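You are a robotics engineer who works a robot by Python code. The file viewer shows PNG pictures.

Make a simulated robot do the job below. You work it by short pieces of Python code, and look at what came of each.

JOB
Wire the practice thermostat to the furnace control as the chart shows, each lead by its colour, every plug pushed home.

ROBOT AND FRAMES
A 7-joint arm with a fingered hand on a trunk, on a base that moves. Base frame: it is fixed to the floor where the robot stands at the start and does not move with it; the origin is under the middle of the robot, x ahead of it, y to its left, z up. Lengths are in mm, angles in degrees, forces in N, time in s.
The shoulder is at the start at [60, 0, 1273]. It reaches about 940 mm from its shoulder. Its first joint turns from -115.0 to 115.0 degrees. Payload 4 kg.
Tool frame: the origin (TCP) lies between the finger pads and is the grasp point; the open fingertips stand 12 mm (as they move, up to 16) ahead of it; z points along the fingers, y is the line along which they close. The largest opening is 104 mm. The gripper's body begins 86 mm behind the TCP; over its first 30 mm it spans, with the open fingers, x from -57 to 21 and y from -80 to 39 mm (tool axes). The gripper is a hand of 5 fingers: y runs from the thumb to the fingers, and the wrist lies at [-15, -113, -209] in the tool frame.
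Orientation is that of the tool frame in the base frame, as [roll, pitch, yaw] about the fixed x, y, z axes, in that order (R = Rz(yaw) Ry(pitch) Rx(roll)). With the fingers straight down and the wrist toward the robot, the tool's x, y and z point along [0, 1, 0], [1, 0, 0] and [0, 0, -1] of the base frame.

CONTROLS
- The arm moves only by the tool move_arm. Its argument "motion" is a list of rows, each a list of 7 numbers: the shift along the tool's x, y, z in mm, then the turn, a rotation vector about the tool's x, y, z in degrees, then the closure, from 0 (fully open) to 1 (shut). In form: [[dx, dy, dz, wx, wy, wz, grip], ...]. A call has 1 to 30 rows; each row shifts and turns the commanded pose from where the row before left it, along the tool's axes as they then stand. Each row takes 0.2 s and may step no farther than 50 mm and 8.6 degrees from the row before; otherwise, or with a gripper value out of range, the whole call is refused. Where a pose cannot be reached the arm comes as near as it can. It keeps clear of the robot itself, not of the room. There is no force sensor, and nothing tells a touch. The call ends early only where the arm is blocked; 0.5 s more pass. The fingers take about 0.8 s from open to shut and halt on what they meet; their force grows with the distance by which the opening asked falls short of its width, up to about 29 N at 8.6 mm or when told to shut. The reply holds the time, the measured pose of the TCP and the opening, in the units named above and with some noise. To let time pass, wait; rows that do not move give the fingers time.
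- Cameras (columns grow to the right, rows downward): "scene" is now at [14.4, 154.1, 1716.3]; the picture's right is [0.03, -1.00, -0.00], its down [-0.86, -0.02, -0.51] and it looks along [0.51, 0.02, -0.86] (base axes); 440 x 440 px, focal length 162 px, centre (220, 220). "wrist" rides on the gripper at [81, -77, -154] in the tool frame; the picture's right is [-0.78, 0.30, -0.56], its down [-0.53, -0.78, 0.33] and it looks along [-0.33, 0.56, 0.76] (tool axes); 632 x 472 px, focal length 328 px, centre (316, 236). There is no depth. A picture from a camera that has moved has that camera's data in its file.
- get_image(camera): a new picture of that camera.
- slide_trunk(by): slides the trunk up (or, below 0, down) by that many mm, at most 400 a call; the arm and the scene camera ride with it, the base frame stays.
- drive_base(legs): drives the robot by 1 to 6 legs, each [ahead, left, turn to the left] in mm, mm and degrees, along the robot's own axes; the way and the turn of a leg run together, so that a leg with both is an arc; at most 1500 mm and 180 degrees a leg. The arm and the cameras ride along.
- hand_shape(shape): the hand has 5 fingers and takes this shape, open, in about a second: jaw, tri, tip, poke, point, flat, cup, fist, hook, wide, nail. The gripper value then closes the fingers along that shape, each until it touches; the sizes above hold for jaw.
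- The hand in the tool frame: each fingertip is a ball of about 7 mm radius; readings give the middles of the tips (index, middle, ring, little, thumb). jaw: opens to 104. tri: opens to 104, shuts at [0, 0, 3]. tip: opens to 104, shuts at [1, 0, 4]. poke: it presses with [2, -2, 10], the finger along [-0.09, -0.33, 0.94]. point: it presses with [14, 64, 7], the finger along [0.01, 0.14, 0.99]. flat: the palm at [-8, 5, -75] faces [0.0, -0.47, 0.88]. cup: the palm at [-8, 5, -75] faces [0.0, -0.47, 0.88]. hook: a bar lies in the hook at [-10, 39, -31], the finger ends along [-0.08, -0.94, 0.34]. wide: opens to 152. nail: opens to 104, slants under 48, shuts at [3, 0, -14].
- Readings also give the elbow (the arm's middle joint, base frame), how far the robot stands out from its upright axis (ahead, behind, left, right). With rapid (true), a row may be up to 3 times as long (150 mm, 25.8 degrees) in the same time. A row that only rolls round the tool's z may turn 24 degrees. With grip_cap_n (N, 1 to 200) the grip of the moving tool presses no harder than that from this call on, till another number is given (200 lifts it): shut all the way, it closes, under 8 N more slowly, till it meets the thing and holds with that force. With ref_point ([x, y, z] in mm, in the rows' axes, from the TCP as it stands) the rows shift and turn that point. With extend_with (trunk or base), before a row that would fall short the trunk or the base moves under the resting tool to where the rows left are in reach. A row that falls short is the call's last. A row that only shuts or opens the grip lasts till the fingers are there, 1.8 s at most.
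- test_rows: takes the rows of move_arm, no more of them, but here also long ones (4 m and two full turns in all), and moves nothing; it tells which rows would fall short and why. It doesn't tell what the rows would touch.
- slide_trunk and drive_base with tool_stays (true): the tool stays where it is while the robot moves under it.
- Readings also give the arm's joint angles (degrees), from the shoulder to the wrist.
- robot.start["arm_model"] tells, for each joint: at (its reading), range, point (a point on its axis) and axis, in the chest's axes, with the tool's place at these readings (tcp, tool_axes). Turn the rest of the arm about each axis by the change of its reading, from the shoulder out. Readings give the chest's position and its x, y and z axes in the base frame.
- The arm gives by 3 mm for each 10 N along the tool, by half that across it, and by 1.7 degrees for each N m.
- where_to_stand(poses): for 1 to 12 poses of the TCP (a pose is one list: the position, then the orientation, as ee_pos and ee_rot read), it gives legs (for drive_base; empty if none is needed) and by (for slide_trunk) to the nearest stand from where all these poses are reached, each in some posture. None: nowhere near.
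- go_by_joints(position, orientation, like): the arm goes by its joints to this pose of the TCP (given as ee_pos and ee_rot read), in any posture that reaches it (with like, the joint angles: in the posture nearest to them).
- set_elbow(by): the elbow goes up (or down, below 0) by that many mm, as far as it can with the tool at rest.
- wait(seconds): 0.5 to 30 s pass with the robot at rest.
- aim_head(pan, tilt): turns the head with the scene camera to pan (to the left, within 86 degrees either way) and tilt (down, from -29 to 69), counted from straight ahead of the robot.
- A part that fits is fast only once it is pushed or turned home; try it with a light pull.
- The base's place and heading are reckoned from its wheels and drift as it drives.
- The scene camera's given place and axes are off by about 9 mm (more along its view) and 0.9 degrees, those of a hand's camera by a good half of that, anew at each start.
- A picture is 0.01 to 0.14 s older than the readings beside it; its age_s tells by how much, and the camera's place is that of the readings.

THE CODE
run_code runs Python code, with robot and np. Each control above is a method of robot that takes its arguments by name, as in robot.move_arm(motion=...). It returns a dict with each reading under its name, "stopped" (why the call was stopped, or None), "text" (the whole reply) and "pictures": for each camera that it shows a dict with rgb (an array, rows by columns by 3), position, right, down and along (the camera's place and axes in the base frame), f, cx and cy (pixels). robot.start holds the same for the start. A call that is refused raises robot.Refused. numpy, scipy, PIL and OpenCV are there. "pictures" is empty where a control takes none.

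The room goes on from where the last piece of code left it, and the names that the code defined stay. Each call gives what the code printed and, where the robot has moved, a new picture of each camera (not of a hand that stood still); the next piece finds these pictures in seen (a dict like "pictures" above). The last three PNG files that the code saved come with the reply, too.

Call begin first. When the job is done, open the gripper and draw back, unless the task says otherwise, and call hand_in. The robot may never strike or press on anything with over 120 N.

Request:
begin()

```text
The code runs in /workdir/runs/start0.
time_s: 0.0
ee_pos: [313.9, -328.9, 1154.3]
ee_rot: [-180.0, 0.0, 89.9]
width: 103.8
shape: jaw
fingertips: [[6.6, 57.8, 3.2], [-9.9, 59.1, 3.7], [-28.4, 58.2, -0.1], [-43.2, 57.3, -19.4], [0.2, -57.8, 2.0]]
joint angles: [93.6, 21.9, 30.4, 113.9, 39.0, 37.7, -96.0]
elbow: [54.1, -129.3, 1597.5]
trunk travel left (down, up): [-853.0, 137.0]
robot x, y, heading: [0.3, -0.5, 0.1]
stands out: [390.0, 276.0, 276.0, 394.0]
chest position: [0.5, -0.6, 1272.6]
chest axes: [[1.0, 0.0, -0.0004], [0.0, 1.0, 0.0005], [0.0004, -0.0005, 1.0]]
head pan, tilt: [1.6, 59.4]
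at 0 s; pictures: scene, wrist
```

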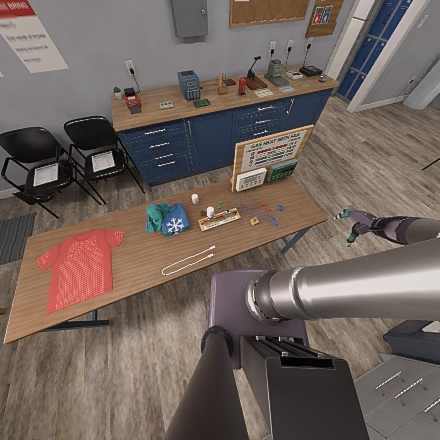

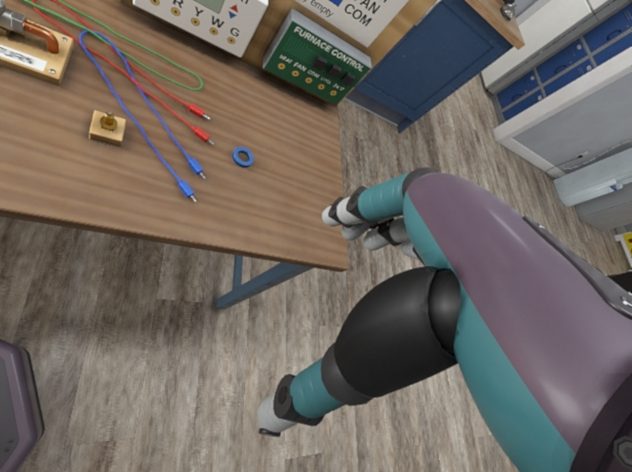

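```python
import numpy as np, json
from PIL import Image
s=robot.start
for k,v in s.items():
    if k!='pictures': print(k, v)
for c,p in s['pictures'].items():
    print(c,{k:v for k,v in p.items() if k!='rgb'})
Image.fromarray(s['pictures']['scene']['rgb']).crop((130,100,350,300)).resize((1100,1000),Image.LANCZOS).save('a.png')
Image.fromarray(s['pictures']['wrist']['rgb']).crop((0,0,400,260)).resize((1400,910),Image.LANCZOS).save('b.png')
```

```text
stopped None
text time_s: 0.0
ee_pos: [313.9, -328.9, 1154.3]
ee_rot: [-180.0, 0.0, 89.9]
width: 103.8
shape: jaw
fingertips: [[6.6, 57.8, 3.2], [-9.9, 59.1, 3.7], [-28.4, 58.2, -0.1], [-43.2, 57.3, -19.4], [0.2, -57.8, 2.0]]
joint angles: [93.6, 21.9, 30.4, 113.9, 39.0, 37.7, -96.0]
elbow: [54.1, -129.3, 1597.5]
trunk travel left (down, up): [-853.0, 137.0]
robot x, y, heading: [0.3, -0.5, 0.1]
stands out: [390.0, 276.0, 276.0, 394.0]
chest position: [0.5, -0.6, 1272.6]
chest axes: [[1.0, 0.0, -0.0004], [0.0, 1.0, 0.0005], [0.0004, -0.0005, 1.0]]
head pan, tilt: [1.6, 59.4]
time_s 0.0
ee_pos [313.9, -328.9, 1154.3]
ee_rot [-180.0, 0.0, 89.9]
width 103.8
shape jaw
fingertips [[6.6, 57.8, 3.2], [-9.9, 59.1, 3.7], [-28.4, 58.2, -0.1], [-43.2, 57.3, -19.4], [0.2, -57.8, 2.0]]
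joint angles [93.6, 21.9, 30.4, 113.9, 39.0, 37.7, -96.0]
elbow [54.1, -129.3, 1597.5]
trunk travel left (down, up) [-853.0, 137.0]
robot x, y, heading [0.3, -0.5, 0.1]
stands out [390.0, 276.0, 276.0, 394.0]
chest position [0.5, -0.6, 1272.6]
chest axes [[1.0, 0.0, -0.0004], [0.0, 1.0, 0.0005], [0.0004, -0.0005, 1.0]]
head pan, tilt [1.6, 59.4]
arm_model {'at': [93.62, 21.88, 30.38, 113.93, 39.04, 37.73, -96.02], 'range': [[-112.0, 112.0], [-18.0, 155.0], [-147.0, 147.0], [2.0, 152.0], [-164.0, 164.0], [-115.0, 115.0], [-172.0, 172.0]], 'point': [[59.6, 0.6, -99.9], [59.5, 0.6, 0.1], [57.0, -38.4, 97.6], [51.2, -129.4, 325.0], [98.8, -197.6, 250.0], [200.0, -342.5, 90.5], [242.1, -342.5, 34.7]], 'axis': [[0.0004, -0.0005, -1.0], [0.998, -0.0631, 0.0004], [-0.0238, -0.3715, 0.9281], [0.8905, 0.4141, 0.1886], [0.425, -0.6088, -0.6698], [0.794, -0.1046, 0.5989], [0.6021, -0.0004, -0.7984]], 'slides': [False, False, False, False, False, False, False], 'tcp': [313.5, -327.6, -118.6], 'tool_axes': [[0.0, 1.0, -0.0005], [1.0, 0.0, 0.0004], [0.0004, -0.0005, -1.0]]}
scene {'position': array([  14.4,  154.1, 1716.3]), 'right': array([ 2.870e-02, -9.996e-01, -5.000e-04]), 'down': array([-0.8604, -0.0245, -0.509 ]), 'along': array([ 0.5087,  0.0151, -0.8608]), 'f': 162.4, 'cx': 220.0, 'cy': 220.0, 'age_s': 0.032}
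wrist {'position': array([ 237.4, -247.4, 1306.5]), 'right': array([ 0.2966, -0.7755,  0.5573]), 'down': array([-0.7773, -0.535 , -0.3309]), 'along': array([ 0.5549, -0.3351, -0.7615]), 'f': 328.2, 'cx': 316.0, 'cy': 236.0, 'age_s': 0.041}
at 0 s; pictures: a.png, b.png
```

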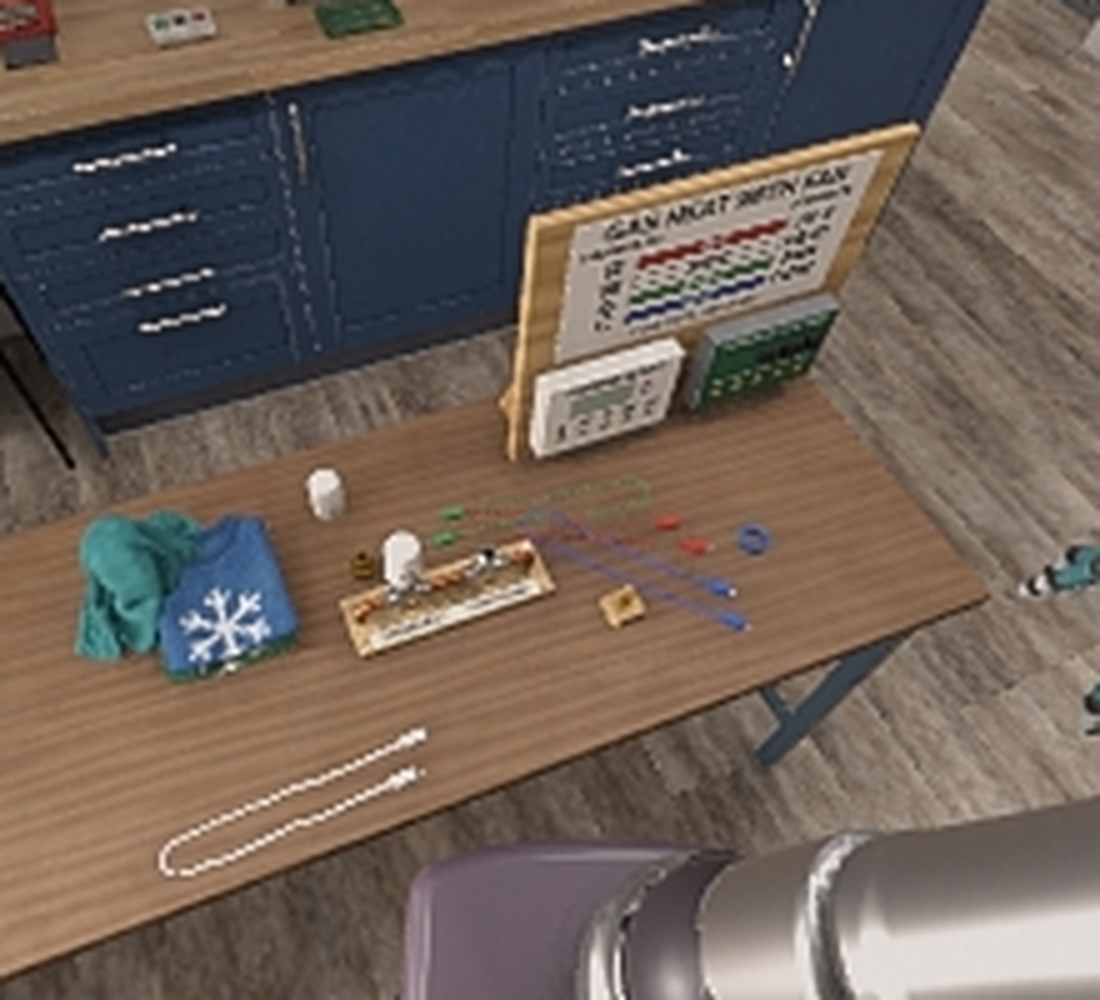

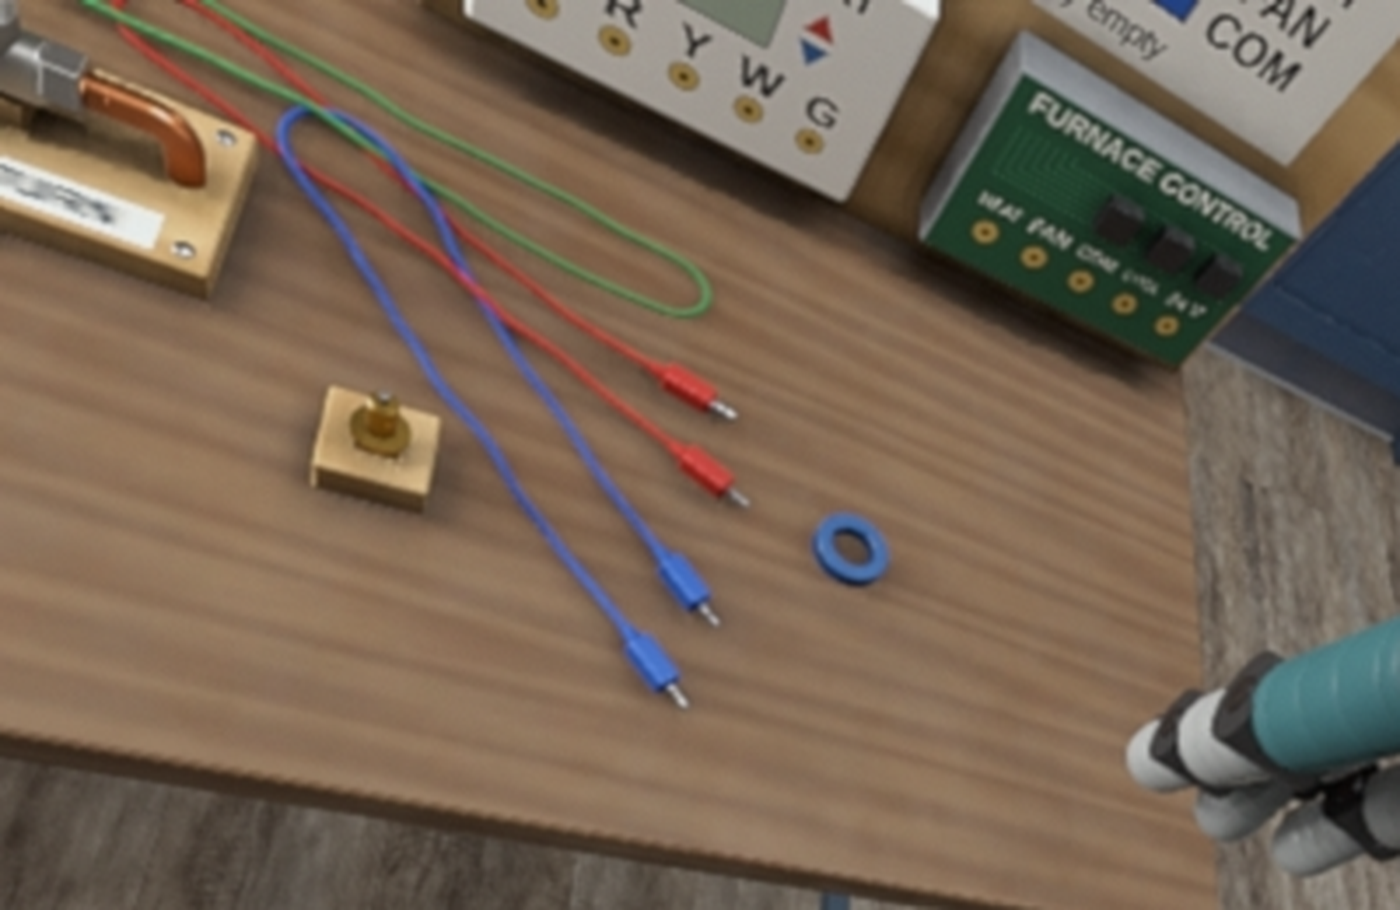

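```python
from scipy.spatial.transform import Rotation as Rot
import cv2, time
np.set_printoptions(precision=2,suppress=True,linewidth=150)
def ray(p,u,v):
    d=np.array(p['along'])+np.array(p['right'])*(u-p['cx'])/p['f']+np.array(p['down'])*(v-p['cy'])/p['f']
    return np.array(p['position'],float), d/np.linalg.norm(d)
def tri(obs):
    A=np.zeros((3,3));b=np.zeros(3);rs=[]
    for p,u,v in obs:
        o,d=ray(p,u,v);M=np.eye(3)-np.outer(d,d);A+=M;b+=M@o;rs.append((o,M))
    x=np.linalg.solve(A,b)
    return x,[round(float(np.linalg.norm(M@(x-o))),2) for o,M in rs]
def onz(p,u,v,z):
    o,d=ray(p,u,v);return o+d*(z-o[2])/d[2]
def proj(p,X):
    d=np.array(X)-p['position'];z=d@p['along']
    return np.array([p['cx']+p['f']*(d@p['right'])/z,p['cy']+p['f']*(d@p['down'])/z])
S0=s['pictures']['scene'];W0=s['pictures']['wrist']
for n,a,b in [('ring',(752,540),(852,548)),('block',(623,603),(378,432)),('blue1',(733,621),(652,662)),('blue2',(717,587),(686,580)),('red1',(693,547),(706,470)),('red2',(667,523),(688,388)),('corner',(988,597),(1215,935)),('24V',(802,364),(1166,325)),('heat',(716,392),(985,232))]:
    print(n,tri([(S0,130+a[0]/5,100+a[1]/5),(W0,b[0]/3.5,b[1]/3.5)]))
```

```text
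ring (array([ 713.23, -270.56,  735.6 ]), [3.81, 3.81])
block (array([578.6 , -64.03, 766.12]), [0.63, 0.63])
blue1 (array([ 568.73, -218.49,  741.21]), [0.47, 0.47])
blue2 (array([ 628.34, -206.98,  734.06]), [1.11, 1.11])
red1 (array([ 693.99, -180.14,  739.95]), [2.67, 2.67])
red2 (array([ 732.83, -145.71,  744.14]), [2.58, 2.58])
corner (array([ 660.65, -630.76,  681.27]), [6.31, 6.31])
24V (array([ 983.8 , -363.27,  822.01]), [1.85, 1.85])
heat (array([ 932.5 , -227.64,  813.9 ]), [4.78, 4.78])
at 0 s; pictures: none, as the robot has not moved
```

```python
for n,a in [('edgeL',(5,342)),('edgeR',(327.6,219.4)),('farR',(292,175)),('farL',(27,236)),('white1',(213,247.5)),('white2',(212,255)),('whiteloop',(162.5,272)),('green1',(220.4,202.8)),('green2',(218.8,208)),('boardL',(232.6,192))]:
    print(n,onz(S0,*a,740))
for n,a in [('e1',(0,212)),('e2',(346,268)),('e3',(338,110))]:
    print(n,onz(W0,*a,740))
last=dict(robot.start)
def upd(r):
    global last
    if 'ee_pos' in r: last=r
    if r.get('stopped'): print('STOPPED:',r['stopped'])
    return r
def cur():
    return np.array(last['ee_pos'],float), Rot.from_euler('xyz',last['ee_rot'],degrees=True).as_matrix()
def eul(R): return Rot.from_matrix(R).as_euler('xyz',degrees=True)
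def st():
    print('pos',last['ee_pos'],'rot',last['ee_rot'],'w',last['width'],'q',last['joint angles'],'elbow',last['elbow'],'t',last['time_s'])
import os; print(os.listdir('.'))
print([m for m in dir(robot) if not m.startswith('_')])
```

```text
edgeL [-123.62 1191.33  740.  ]
edgeR [ 617.61 -581.16  740.  ]
farR [1044.74 -417.16  740.  ]
farL [ 432.46 1441.71  740.  ]
white1 [387.37 209.81 740.  ]
white2 [338.19 213.52 740.  ]
whiteloop [227.13 498.59 740.  ]
green1 [740.25 172.53 740.  ]
green2 [692.87 182.92 740.  ]
boardL [846.97  80.56 740.  ]
e1 [382.45 -46.97 740.  ]
e2 [ 623.46 -596.8   740.  ]
e3 [1065.84 -419.78  740.  ]
['now.json', '.link', '.new', 'a.png', '.mark', '.shown', 'printed.txt', 'pics', 'b.png']
['Refused', 'start']
at 0 s; pictures: none, as the robot has not moved
```

```python
def show(p,name,box=None,k=2):
    im=Image.fromarray(p['rgb'])
    if box: im=im.crop(box)
    im=im.resize((int(im.width*k),int(im.height*k)),Image.BICUBIC);im.save(name)
ims=[]
for sh in ['tip','nail','tri']:
    r=upd(robot.hand_shape(shape=sh));print(sh,r['width'],r['fingertips'])
    for g in [0.7,0.9]:
        r=upd(robot.move_arm(motion=[[0,0,0,0,0,0,g]]));print(sh,g,r['width'],r['fingertips'])
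    ims.append(robot.get_image(camera='wrist')['pictures']['wrist'])
    r=upd(robot.move_arm(motion=[[0,0,0,0,0,0,0]]))
Image.fromarray(np.hstack([i['rgb'] for i in ims])).save('a.png')
```

```text
tip 103.2 [[0.9, 58.3, 3.0], [-8.7, -2.8, -42.8], [-24.8, -7.7, -50.2], [-36.0, -8.6, -55.1], [0.2, -57.8, 2.0]]
tip 0.7 30.2 [[-0.2, 21.3, 4.3], [-8.7, -4.4, -48.4], [-24.7, -7.2, -54.6], [-35.9, -7.5, -62.8], [0.1, -22.2, 2.8]]
tip 0.9 11.2 [[2.1, 5.0, 1.3], [-9.6, -4.5, -47.6], [-25.3, -7.4, -57.7], [-36.1, -7.6, -62.7], [-0.2, -9.1, 1.4]]
nail 97.9 [[-0.3, 59.5, 2.2], [-9.1, -4.1, -47.0], [-25.2, -7.2, -55.0], [-35.6, -8.6, -61.3], [0.4, -59.5, 1.2]]
nail 0.7 31.8 [[2.1, 22.3, -13.3], [-9.1, -4.1, -47.0], [-25.2, -7.2, -55.0], [-35.6, -8.6, -61.3], [1.7, -23.0, -15.4]]
nail 0.9 9.7 [[2.7, 12.9, -14.0], [-9.1, -4.1, -47.0], [-25.5, -6.6, -56.4], [-35.6, -8.6, -61.3], [3.3, -13.6, -15.5]]
tri 97.3 [[9.4, 58.7, 2.6], [-8.8, 53.1, 4.2], [-25.5, -6.6, -56.4], [-35.6, -8.6, -61.3], [-0.3, -59.2, 2.2]]
tri 0.7 28.2 [[9.8, 22.0, 4.9], [-8.6, 22.1, 4.1], [-25.8, -7.1, -54.8], [-36.5, -8.7, -62.7], [-0.7, -21.8, 3.0]]
tri 0.9 10.6 [[8.9, 11.7, 4.2], [-8.9, 12.2, 4.4], [-25.4, -8.7, -56.1], [-36.8, -7.7, -61.4], [0.2, -13.5, 3.8]]
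at 21 s; pictures: scene, wrist, a.png
```

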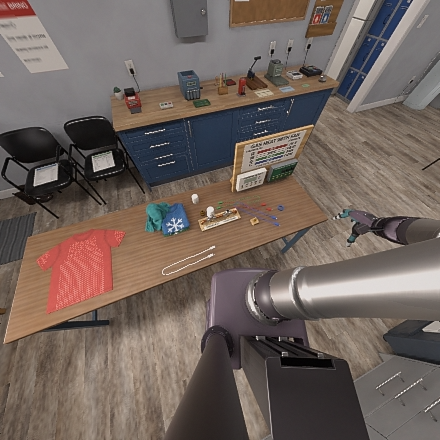

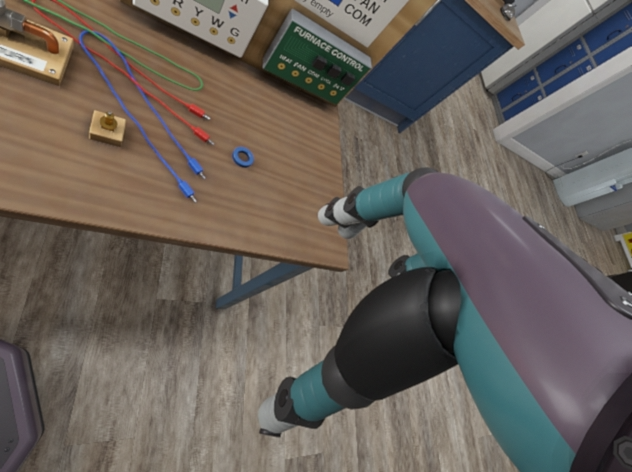

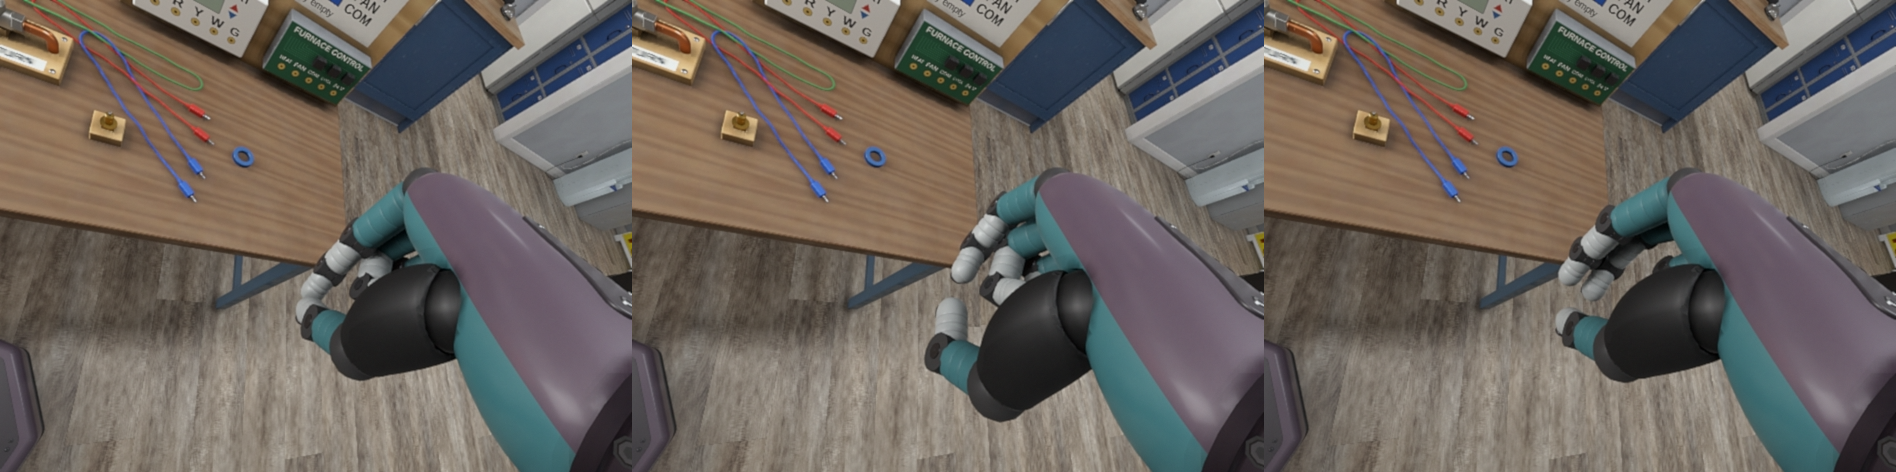

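```python
AM=robot.start['arm_model']
Q0=np.array(AM['at']);QR=np.array(AM['range']);JP=np.array(AM['point']);JA=np.array(AM['axis']);JA/=np.linalg.norm(JA,axis=1)[:,None]
T0=np.array(AM['tcp']);R0=np.array(AM['tool_axes']).T
def fk(q,allp=False):
    R=np.eye(3);t=np.zeros(3);pts=[];ax=[]
    for i in range(7):
        pts.append(R@JP[i]+t);ax.append(R@JA[i])
        Ri=Rot.from_rotvec(JA[i]*np.radians(q[i]-Q0[i])).as_matrix()
        t=t+R@(JP[i]-Ri@JP[i]);R=R@Ri
    if allp: return R@T0+t,R@R0,np.array(pts),np.array(ax)
    return R@T0+t,R@R0
def chest():
    return np.array(last['chest position']),np.array(last['chest axes']).T
def ik(p,R,q,ch=None,it=80,mid=0.02):
    c,C=ch if ch else chest()
    p=C.T@(p-c);R=C.T@R;q=np.array(q,float)
    qm=QR.mean(1);qh=(QR[:,1]-QR[:,0])/2
    for k in range(it):
        x,Rx,P,A=fk(q,True)
        e=np.r_[p-x,200*Rot.from_matrix(R@Rx.T).as_rotvec()]
        J=np.vstack([np.cross(A,x-P).T,200*A.T])
        Ji=J.T@np.linalg.inv(J@J.T+400*np.eye(6))
        n=np.linalg.norm(e)
        dq=np.degrees(Ji@(e*min(1,120/max(n,1e-9))))
        if k<it-15: dq+=(np.eye(7)-Ji@J)@(-((q-qm)/qh)**3*mid*300)
        q=np.clip(q+dq,QR[:,0],QR[:,1])
    x,Rx,P,A=fk(q,True)
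    err=np.linalg.norm(np.r_[p-x,200*Rot.from_matrix(R@Rx.T).as_rotvec()])
    return q,err,np.min(np.minimum(q-QR[:,0],QR[:,1]-q)),(C@P.T).T+c
TH=np.radians(22.4);A_=np.array([np.cos(TH),np.sin(TH),0]);L_=np.array([-np.sin(TH),np.cos(TH),0]);UP=np.array([0,0,1.])
def W(a,l,z): return a*A_+l*L_+z*UP
def T(p): return np.array([p@A_,p@L_,p[2]])
def hand(az,t,roll=0):
    # plug axis (pin direction) at azimuth az (deg, table frame), hand leaning back by t
    d=np.cos(np.radians(az))*A_+np.sin(np.radians(az))*L_;t=np.radians(t)
    x=d*np.cos(t)+UP*np.sin(t);z=d*np.sin(t)-UP*np.cos(t)
    return Rot.from_rotvec(d*np.radians(roll)).as_matrix()@np.column_stack([x,np.cross(z,x),z])
GR=0.0
def rows_to(p0,Ra,p1,Rb,g,step=40,astep=7):
    rv=Rot.from_matrix(Ra.T@Rb).as_rotvec();ang=np.degrees(np.linalg.norm(rv))
    n=int(max(1,np.ceil(np.linalg.norm(p1-p0)/step),np.ceil(ang/astep)))
    rows=[];R=Ra.copy();dR=Rot.from_rotvec(rv/n).as_matrix()
    for i in range(n):
        rows.append([*map(float,R.T@(p1-p0)/n),*map(float,np.degrees(rv/n)),float(g)]);R=R@dR
    return rows
def run(rows,**kw):
    for i in range(0,len(rows),30):
        r=upd(robot.move_arm(motion=rows[i:i+30],**kw))
        if r['stopped']: print(r['text']);break
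    return r
def goto(p,R=None,g=None,step=40,astep=7,**kw):
    global GR
    p0,Ra=cur()
    if R is None:R=Ra
    if g is not None:GR=g
    r=run(rows_to(p0,Ra,np.array(p,float),R,GR,step,astep),**kw)
    p1,R1=cur();e=np.linalg.norm(p1-p);ea=np.degrees(Rot.from_matrix(R1.T@R).magnitude())
    if e>3 or ea>1.5: print('off by',p1-p,ea)
    return r
def pic(c='wrist'):
    r=robot.get_image(camera=c);p=r['pictures'][c]
    if 'ee_pos' in r: upd(r)
    p['pose']=cur();return p
CAMP=np.array([81,-77,-154.]);CAMA=np.array([-0.33,0.56,0.76])
p,R=cur();print(R.T@(seen['wrist']['position']-p),R.T@seen['wrist']['along'],R.T@seen['wrist']['right'])
print(fk(last['joint angles'])[0]+chest()[0],p)
print(robot.get_image(camera='wrist').keys())
for az,t in [(90,0),(60,20),(45,30),(0,30),(30,45)]:
    R=hand(az,t);print(az,t,T(R@CAMA),T(R@CAMP))
```

```text
[  81.37  -76.74 -152.2 ] [-0.33  0.56  0.76] [-0.77  0.3  -0.56]
[ 314.12 -328.34 1154.01] [ 313.9 -328.9 1154.3]
dict_keys(['stopped', 'text', 'taken', 'pictures'])
90 0 [ 0.56 -0.33 -0.76] [-77.  81. 154.]
60 20 [ 0.46 -0.32 -0.83] [-54.96  58.8  172.42]
45 30 [ 0.46 -0.33 -0.82] [-59.29  49.6  173.87]
0 30 [ 0.09 -0.56 -0.82] [ -6.85  77.   173.87]
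30 45 [ 0.54 -0.33 -0.77] [-83.2   40.87 166.17]
at 21 s; pictures: none, as the robot has not moved
```

```python
CAMP=np.array([81.2,-76.8,-152.5]);CAMA=CAMA/np.linalg.norm(CAMA)
def lookpose(cp,tg,Rref,uv=(250,200)):
    rt=np.array([-0.775,0.298,-0.557]);dn=np.cross(CAMA,rt)
    v=CAMA+rt*(uv[0]-316)/328+dn*(uv[1]-236)/328;v/=np.linalg.norm(v)
    d=tg-cp;d=d/np.linalg.norm(d);v0=Rref@v
    ax=np.cross(v0,d);an=np.arctan2(np.linalg.norm(ax),v0@d)
    R=Rot.from_rotvec(ax/np.linalg.norm(ax)*an).as_matrix()@Rref
    return cp-R@CAMP,R
upd(robot.hand_shape(shape='tip'))
p,R=lookpose(W(440,-460,1130),W(800,-480,920),cur()[1],(240,170))
print(T(p),eul(R),ik(p,R,last['joint angles'])[:3])
rows=rows_to(*cur(),p,R,0.7);print(robot.test_rows(motion=rows)['text'])
```

```text
[ 558.67 -531.92 1001.58] [158.62 -12.02 104.84] (array([ 52.93,  81.31,  38.94,  51.34,  32.57,  34.57, -85.85]), np.float64(2.4073834670853934e-13), np.float64(49.33755973907666))
every row is in reach
fingertips at the last pose, as now bent (base frame): [[773.0, -267.0, 1020.0], [704.0, -300.0, 1039.0], [702.0, -318.0, 1043.0], [702.0, -330.0, 1047.0], [665.0, -287.0, 978.0]]
at 22 s; pictures: scene, wrist
```

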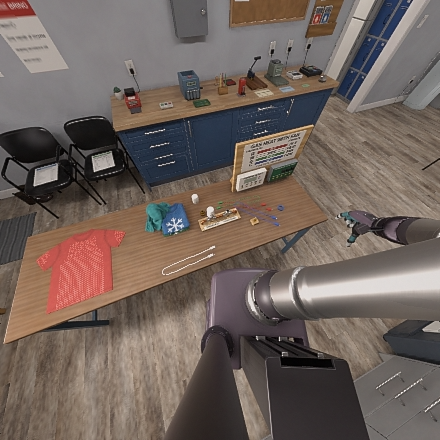

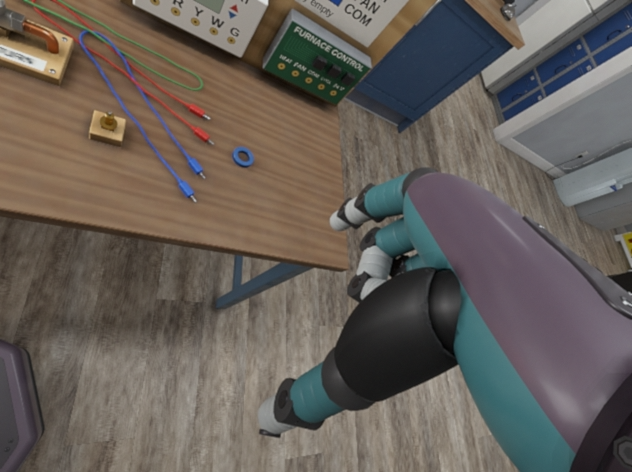

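```python
goto(p,R,0.7);st();V1=pic();show(V1,'a.png',k=2.5)
```

```text
off by [-1.42  1.29 -2.38] 0.10758007607481249
pos [717.8, -277.6, 999.2] rot [158.7, -12.0, 104.9] w 27.8 q [51.7, 79.4, 34.4, 52.9, 40.0, 35.2, -89.8] elbow [273.8, -269.4, 1335.2] t 27.8
at 28 s; pictures: scene, wrist, a.png
```

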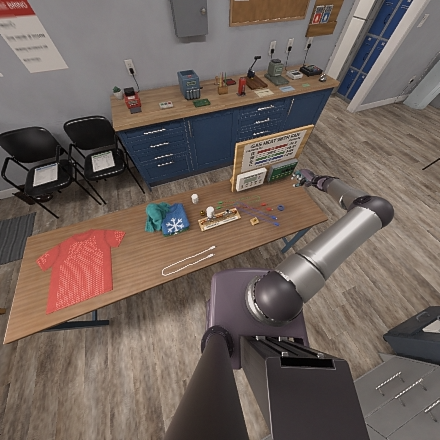

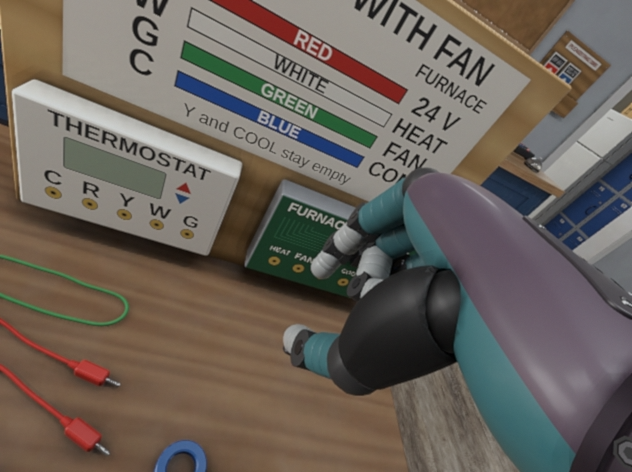

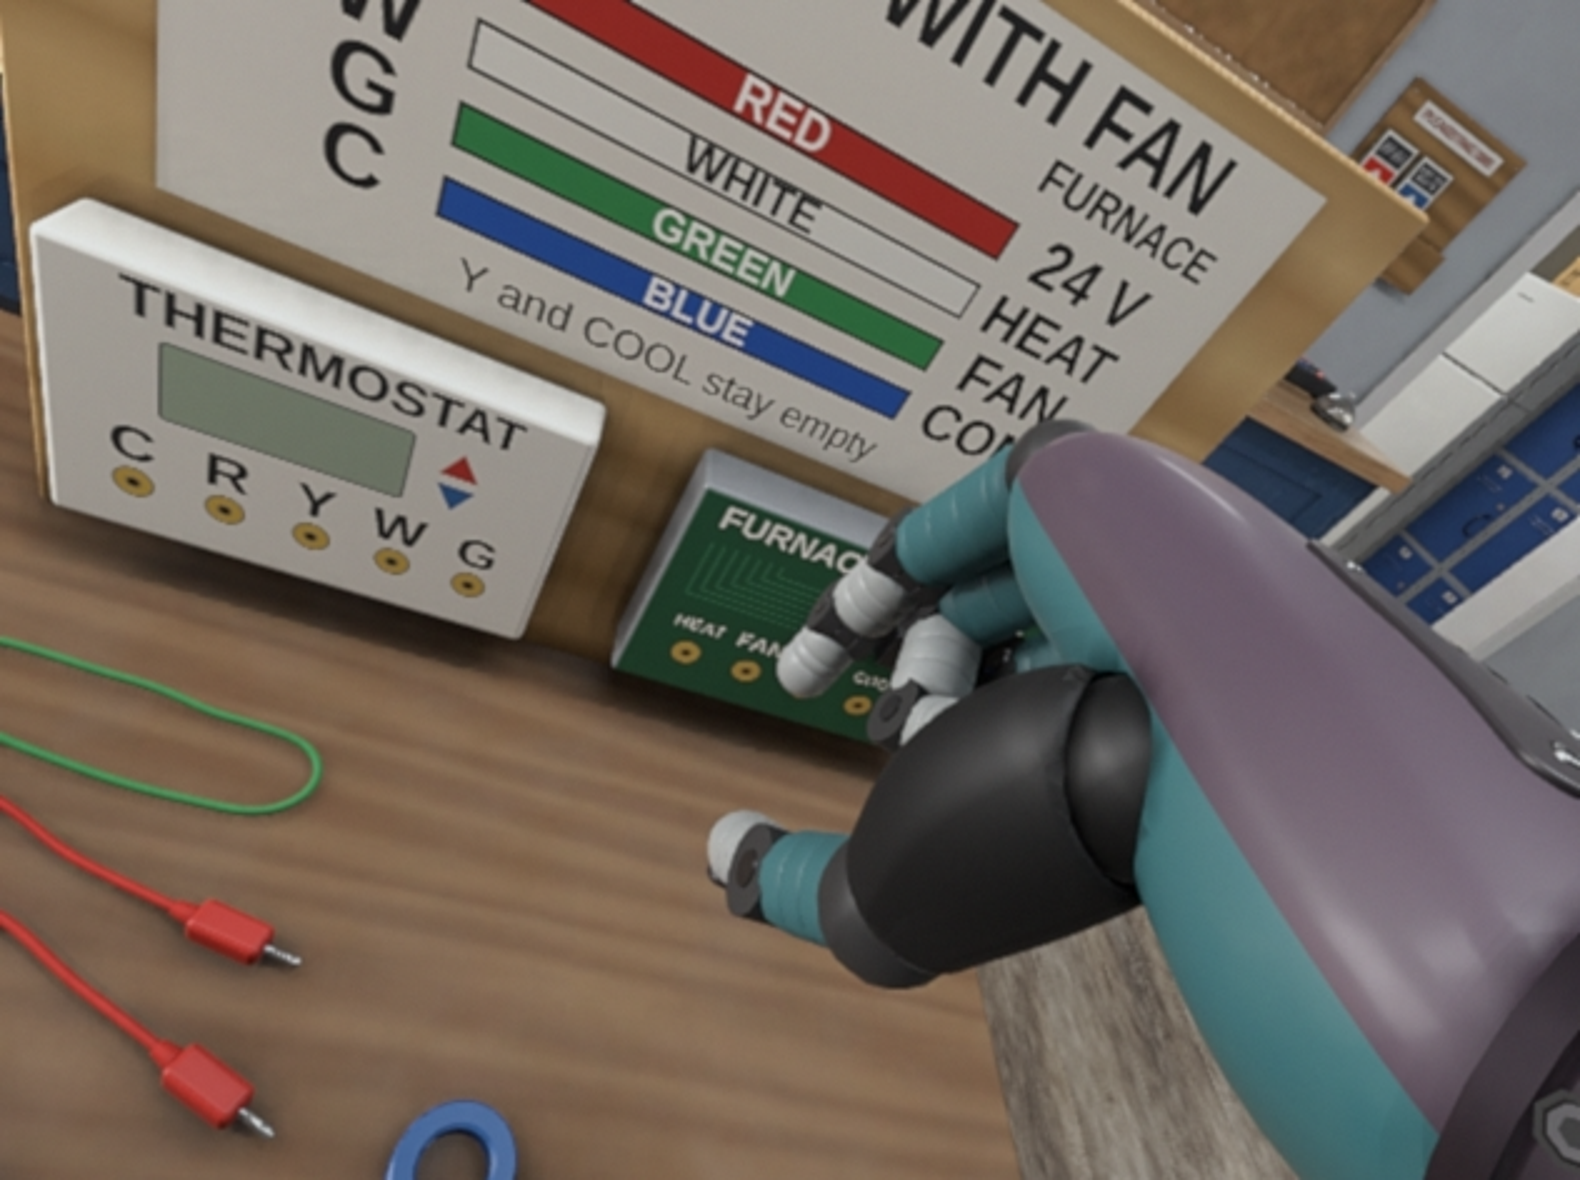

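```python
Rs=Rot.from_euler('xyz',[-180,0,90],degrees=True).as_matrix()
p,R=lookpose(W(380,-380,1200),W(800,-420,1000),Rs,(220,200))
goto(p,R);V2=pic();show(V2,'a.png',k=2)
p,R=lookpose(W(540,-260,1130),W(640,-270,740),Rs,(200,200))
print(T(p),ik(p,R,last['joint angles'])[:3])
goto(p,R);V3=pic();show(V3,'b.png',k=2.5);st()
```

```text
[ 543.49 -336.52  957.14] (array([  6.22,  60.7 , -13.23,  77.89,  43.03,  28.76, -47.54]), np.float64(3.733836716587398e-13), np.float64(74.11378202838985))
off by [ 0.98 -2.38  2.16] 0.30680643025890036
pos [631.7, -106.4, 959.3] rot [-163.7, -3.8, 91.8] w 27.8 q [9.1, 60.0, -9.1, 77.7, 37.3, 27.8, -44.6] elbow [359.5, -44.3, 1447.3] t 32.1
at 32 s; pictures: scene, wrist, a.png, b.png
```

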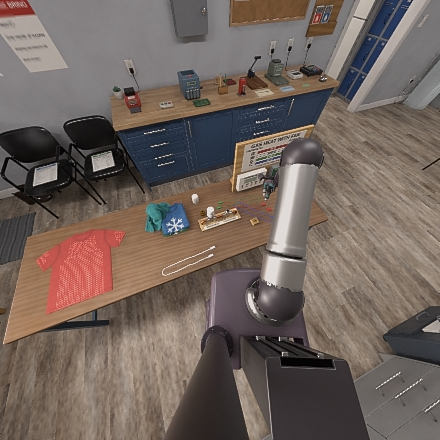

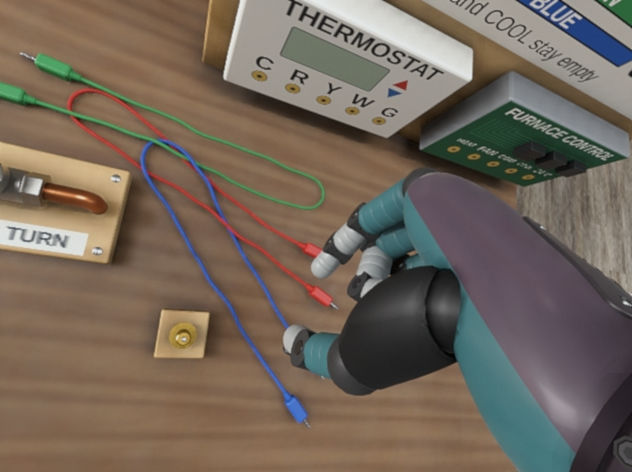

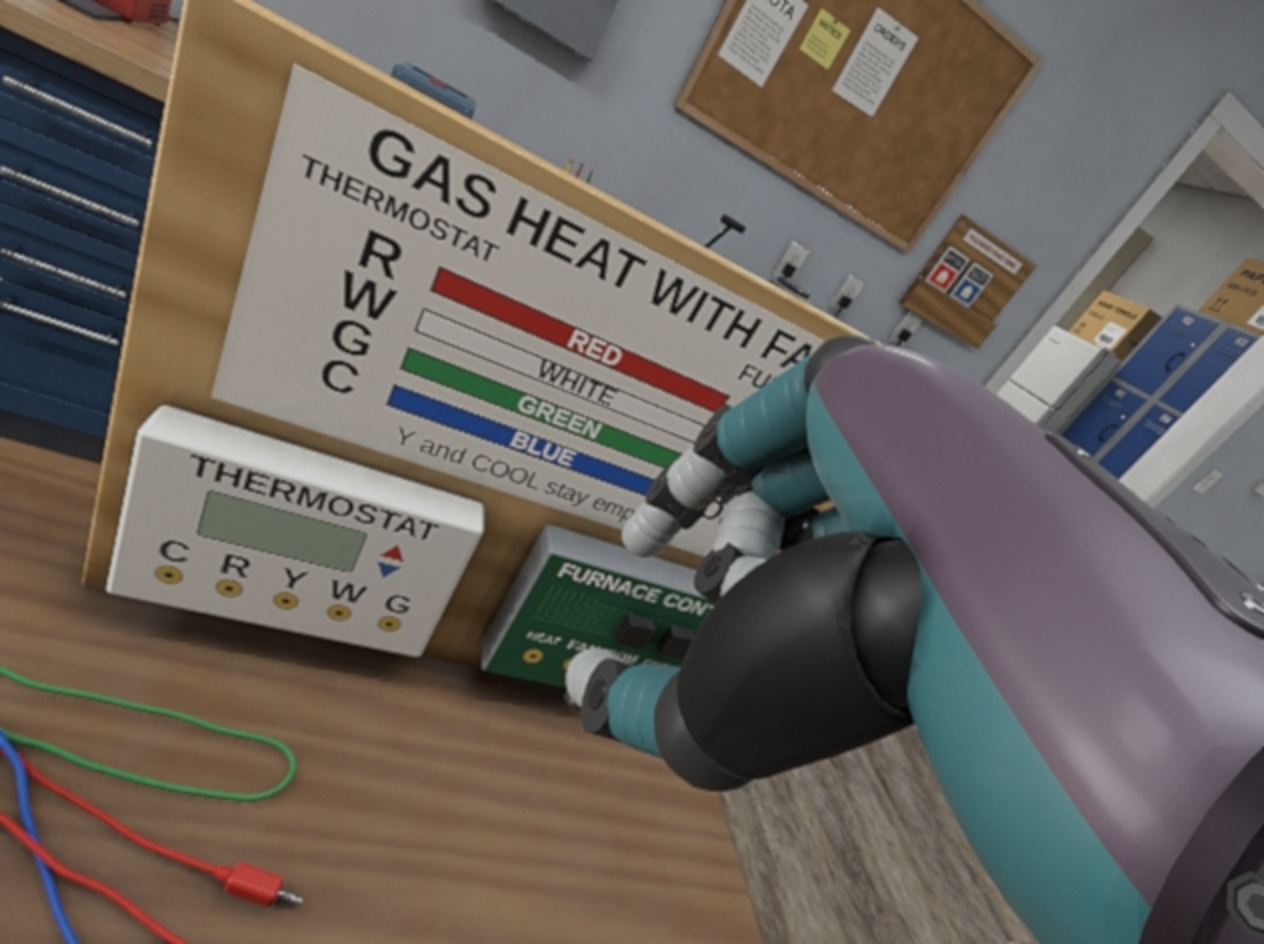

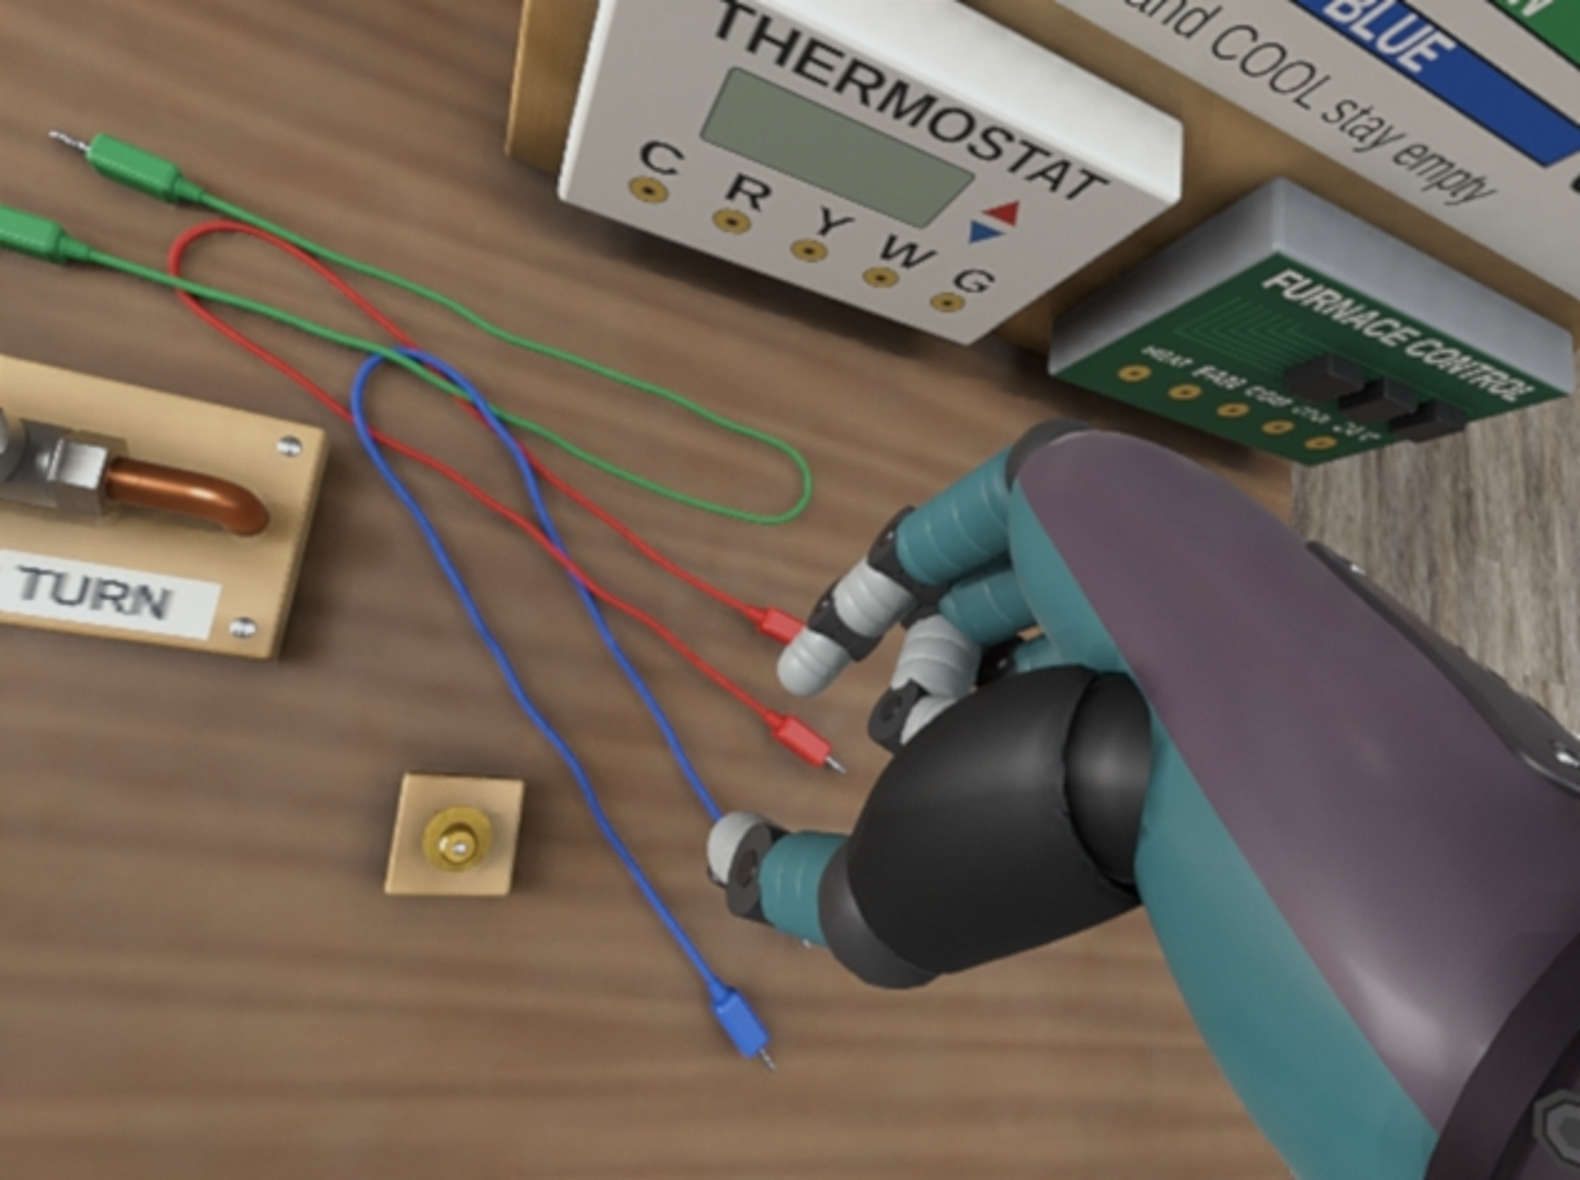

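```python
so1={'C':(133,481),'R':(225,510),'Y':(311,536),'W':(391,561),'G':(467,584),'HEAT':(685,652),'FAN':(745,671),'COOL':(857,705)}
so2={'C':(169,575),'R':(229,588),'Y':(286,600),'W':(339,612),'G':(389,623),'HEAT':(533,656)}
so3={'C':(649,190),'R':(732,221),'Y':(809,250),'W':(880,277),'G':(947,302),'HEAT':(1134,373),'FAN':(1185,392),'COM':(1232,410),'COOL':(1278,427),'24V':(1321,442)}
so0={'R':(615,40),'Y':(684,75),'W':(748,108),'G':(809,140),'HEAT':(985,232),'FAN':(1034,257),'COM':(1080,281),'COOL':(1124,303),'24V':(1166,325)}
for n in so3:
    o=[(P,d[n][0]/k,d[n][1]/k) for P,d,k in [(V1,so1,2.5),(V2,so2,2),(V3,so3,2.5),(W0,so0,3.5)] if n in d]
    x,e=tri(o);print(n,T(x),e)
print('red1',(lambda x:(T(x[0]),x[1]))(tri([(V1,205/2.5,1088/2.5),(V3,803/2.5,741/2.5),(W0,706/3.5,470/3.5)])))
for n,uv in [('g1',(135,167)),('g1tip',(52,134)),('g2',(20,232)),('r1',(803,741)),('r1tip',(845,771)),('b1',(742,1022)),('b1tip',(773,1067)),('blockc',(455,835)),('pipeNE',(328,430)),('pipeSE',(277,658)),('gloop',(810,485)),('rloop',(175,250)),('bloop',(375,360))]:
    print(n,T(onz(V3,uv[0]/2.5,uv[1]/2.5,748)))
```

```text
C [ 756.65 -301.23  829.05] [1.22, 1.98, 2.01]
R [ 756.8  -337.47  829.59] [1.21, 1.93, 1.96, 0.88]
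Y [ 757.2  -373.49  829.94] [1.25, 1.82, 1.75, 0.98]
W [ 757.5  -409.2   829.92] [1.3, 1.99, 1.74, 1.03]
G [ 757.89 -445.13  830.01] [1.28, 1.98, 1.79, 0.89]
HEAT [ 759.23 -561.72  829.33] [1.37, 2.43, 1.9, 1.11]
FAN [ 760.11 -597.58  830.02] [1.91, 1.25, 0.92]
COM [ 762.1  -635.04  829.4 ] [0.16, 0.16]
COOL [ 760.69 -669.34  830.59] [1.69, 1.11, 0.64]
24V [ 762.74 -706.76  830.43] [0.5, 0.5]
red1 (array([ 548.93, -425.09,  773.61]), [2.05, 1.66, 0.78])
g1 [ 740.78 -109.56  748.  ]
g1tip [743.37 -81.62 748.  ]
g2 [699.86 -82.64 748.  ]
r1 [ 551.29 -437.05  748.  ]
r1tip [ 539.28 -462.67  748.  ]
b1 [ 419.18 -423.88  748.  ]
b1tip [ 399.59 -442.55  748.  ]
blockc [ 491.9  -282.49  748.  ]
pipeNE [ 651.76 -199.45  748.  ]
pipeSE [ 554.08 -202.39  748.  ]
gloop [ 684.79 -422.56  748.  ]
rloop [ 710.89 -130.42  748.  ]
bloop [ 687.83 -210.06  748.  ]
at 32 s; pictures: none, as the robot has not moved
```

```python
def chs(a,l,z,h=0):
    return W(a,l,z),Rot.from_euler('z',TH+np.radians(h)).as_matrix()
poses={'insC':(740,-301,830,0),'ins24':(740,-706,830,0),'red':(549,-425,775,-115),'blue':(430,-415,775,-135),'green':(720,-115,775,85),'white':(420,50,775,-90)}
for sl in [-200,-330,-450]:
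  for sz in [1273,1150]:
    ch=chs(30,sl,sz);print('stand',sl,sz)
    qi=ik(W(600,-450,900),hand(0,30),[10,60,0,80,0,30,0],ch)[0]
    for n,(a,l,z,az) in poses.items():
        q=qi
        for f in np.linspace(0,1,6)[1:]:
            q,e,m,P=ik(W(600,-450,900)*(1-f)+f*W(a,l,z),hand(az*f,30),q,ch,it=40)
        print('  ',n,q.round(),round(e,1),round(m),'elb',T(P[3]).round(),'wr',T(P[5]).round())
```

```text
stand -200 1273
   insC [  3.  86.   8.  63.  86. -42.  -3.] 0.0 61 elb [ 438. -219. 1300.] wr [ 622. -188. 1004.]
   ins24 [ 39. 113. -71.   2.  33.  28.  92.] 80.0 0 elb [ 338. -403. 1134.] wr [ 578. -614.  992.]
   red [  14.  118.   61.    2.  102. -105.   21.] 28.9 0 elb [ 390. -275. 1111.] wr [ 691. -340.  944.]
   blue [ 44. 105.  48.  50. 119. -93.  56.] 0.0 22 elb [ 332. -434. 1181.] wr [ 593. -412.  949.]
   green [ 20.  97.  29.  61. -60. -11.  46.] 0.0 58 elb [ 417. -317. 1233.] wr [ 597. -222.  949.]
   white [-20. 111.  61.  39. 119. -98.  67.] 0.0 17 elb [ 396.  -86. 1147.] wr [533. 168. 949.]
stand -200 1150
   insC [-37.  91. -66.  76.  53.  25.  86.] 0.0 64 elb [ 370.   10. 1144.] wr [ 622. -188. 1004.]
   ins24 [ 25.  93. -50.  29.  40.  24.  63.] 0.0 27 elb [ 406. -348. 1130.] wr [ 622. -593. 1004.]
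   red [ -4. 108. -87.  37.  68. 109. 172.] 28.6 0 elb [ 422. -176. 1044.] wr [ 701. -366.  949.]
   blue [-13. 109. -81.  67.  71. 108. 172.] 16.1 0 elb [ 413. -126. 1039.] wr [ 593. -412.  949.]
   green [ 23.  79.  32.  77. -42.  -7.  32.] 0.0 75 elb [ 405. -336. 1218.] wr [ 597. -222.  949.]
   white [-71. 109. -84.  59.  84. 115. 172.] 90.4 0 elb [ 195.  115. 1037.] wr [530. 170. 950.]
stand -330 1273
   insC [ -5.  89.  19.  58.  87. -56.  -4.] 0.0 56 elb [ 438. -299. 1280.] wr [ 622. -188. 1004.]
   ins24 [  6. 105. -60.  42.  56.  14.  70.] 0.0 40 elb [ 426. -365. 1183.] wr [ 622. -593. 1004.]
   red [  11.  114.   60.   16.  110. -105.   40.] 0.0 10 elb [ 403. -391. 1130.] wr [ 701. -366.  949.]
   blue [ 37. 106.  52.  60. 121. -88.  72.] 0.0 27 elb [ 358. -533. 1178.] wr [ 593. -412.  949.]
   green [ -4.  94.  13.  58. -31. -16.  47.] 0.0 56 elb [ 438. -303. 1250.] wr [ 597. -222.  949.]
   white [ -54.  116.   82.    2.  110. -107.   51.] 89.0 0 elb [ 272.  -75. 1117.] wr [445. 186. 960.]
stand -330 1150
   insC [-49.  95. -71.  71.  46.  38. 105.] 0.0 60 elb [ 316.  -64. 1120.] wr [ 622. -188. 1004.]
   ins24 [  4.  85. -49.  58.  48.  14.  59.] 0.0 56 elb [ 437. -354. 1181.] wr [ 622. -593. 1004.]
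   red [-21. 110. -92.  46.  79. 115. 172.] 47.5 0 elb [ 396. -212. 1028.] wr [ 700. -366.  949.]
   blue [-32. 112. -83.  77.  82. 115. 172.] 40.5 0 elb [ 364. -156. 1018.] wr [ 593. -411.  949.]
   green [ -1.  75.  16.  75. -23. -12.  39.] 0.0 73 elb [ 428. -322. 1239.] wr [ 597. -222.  949.]
   white [-63. 103. -76.  26.  84. 115. 172.] 193.0 0 elb [ 247.  -27. 1069.] wr [515. 170. 961.]
stand -450 1273
   insC [-14.  96.  30.  43.  87. -68. -10.] 0.0 41 elb [ 427. -362. 1235.] wr [ 622. -188. 1004.]
   ins24 [ 19.  88.   7.  57.  79. -32. -10.] 0.0 55 elb [ 421. -560. 1288.] wr [ 622. -593. 1004.]
   red [  -3.  116.   68.   10.  110. -107.   48.] 0.0 8 elb [ 404. -436. 1120.] wr [ 701. -366.  949.]
   blue [ 27. 109.  58.  62. 122. -86.  84.] 0.0 29 elb [ 385. -599. 1159.] wr [ 593. -412.  949.]
   green [-19.  98.  12.  46.   1.  -9.  27.] 0.0 44 elb [ 418. -338. 1226.] wr [ 597. -222.  949.]
   white [ -71.  113.   89.    2.  108. -105.   42.] 247.4 0 elb [ 194. -145. 1135.] wr [287. 163. 997.]
stand -450 1150
   insC [-55.  97. -74.  58.  40.  51. 120.] 0.0 52 elb [ 289. -165. 1109.] wr [ 622. -188. 1004.]
   ins24 [-14.  85. -55.  71.  51.  14.  68.] 0.0 69 elb [ 427. -363. 1182.] wr [ 622. -593. 1004.]
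   red [-32. 109. -88.  45.  83. 115. 172.] 92.7 0 elb [ 371. -275. 1037.] wr [ 699. -362.  950.]
   blue [-46. 108. -78.  78.  86. 115. 172.] 88.7 0 elb [ 320. -209. 1041.] wr [ 593. -408.  950.]
   green [-20.  78.   7.  65.  -2.  -8.  36.] 0.0 63 elb [ 411. -331. 1224.] wr [ 597. -222.  949.]
   white [-57. 102. -61.   5.  74. 111. 172.] 254.7 0 elb [ 274. -161. 1076.] wr [478. 109. 987.]
at 32 s; pictures: none, as the robot has not moved
```

```python
goto(W(450,-150,1080),hand(70,0));st()
r=upd(robot.aim_head(pan=-70,tilt=60));P=pic('scene');show(P,'a.png',k=2)
Sr=P
```

```text
pos [473.8, 34.6, 1080.3] rot [-179.9, 0.1, 92.5] w 27.8 q [20.3, 24.0, 25.9, 129.3, 46.2, -12.3, -50.8] elbow [193.3, -50.4, 1591.9] t 34.0
at 36 s; pictures: scene, wrist, a.png
```

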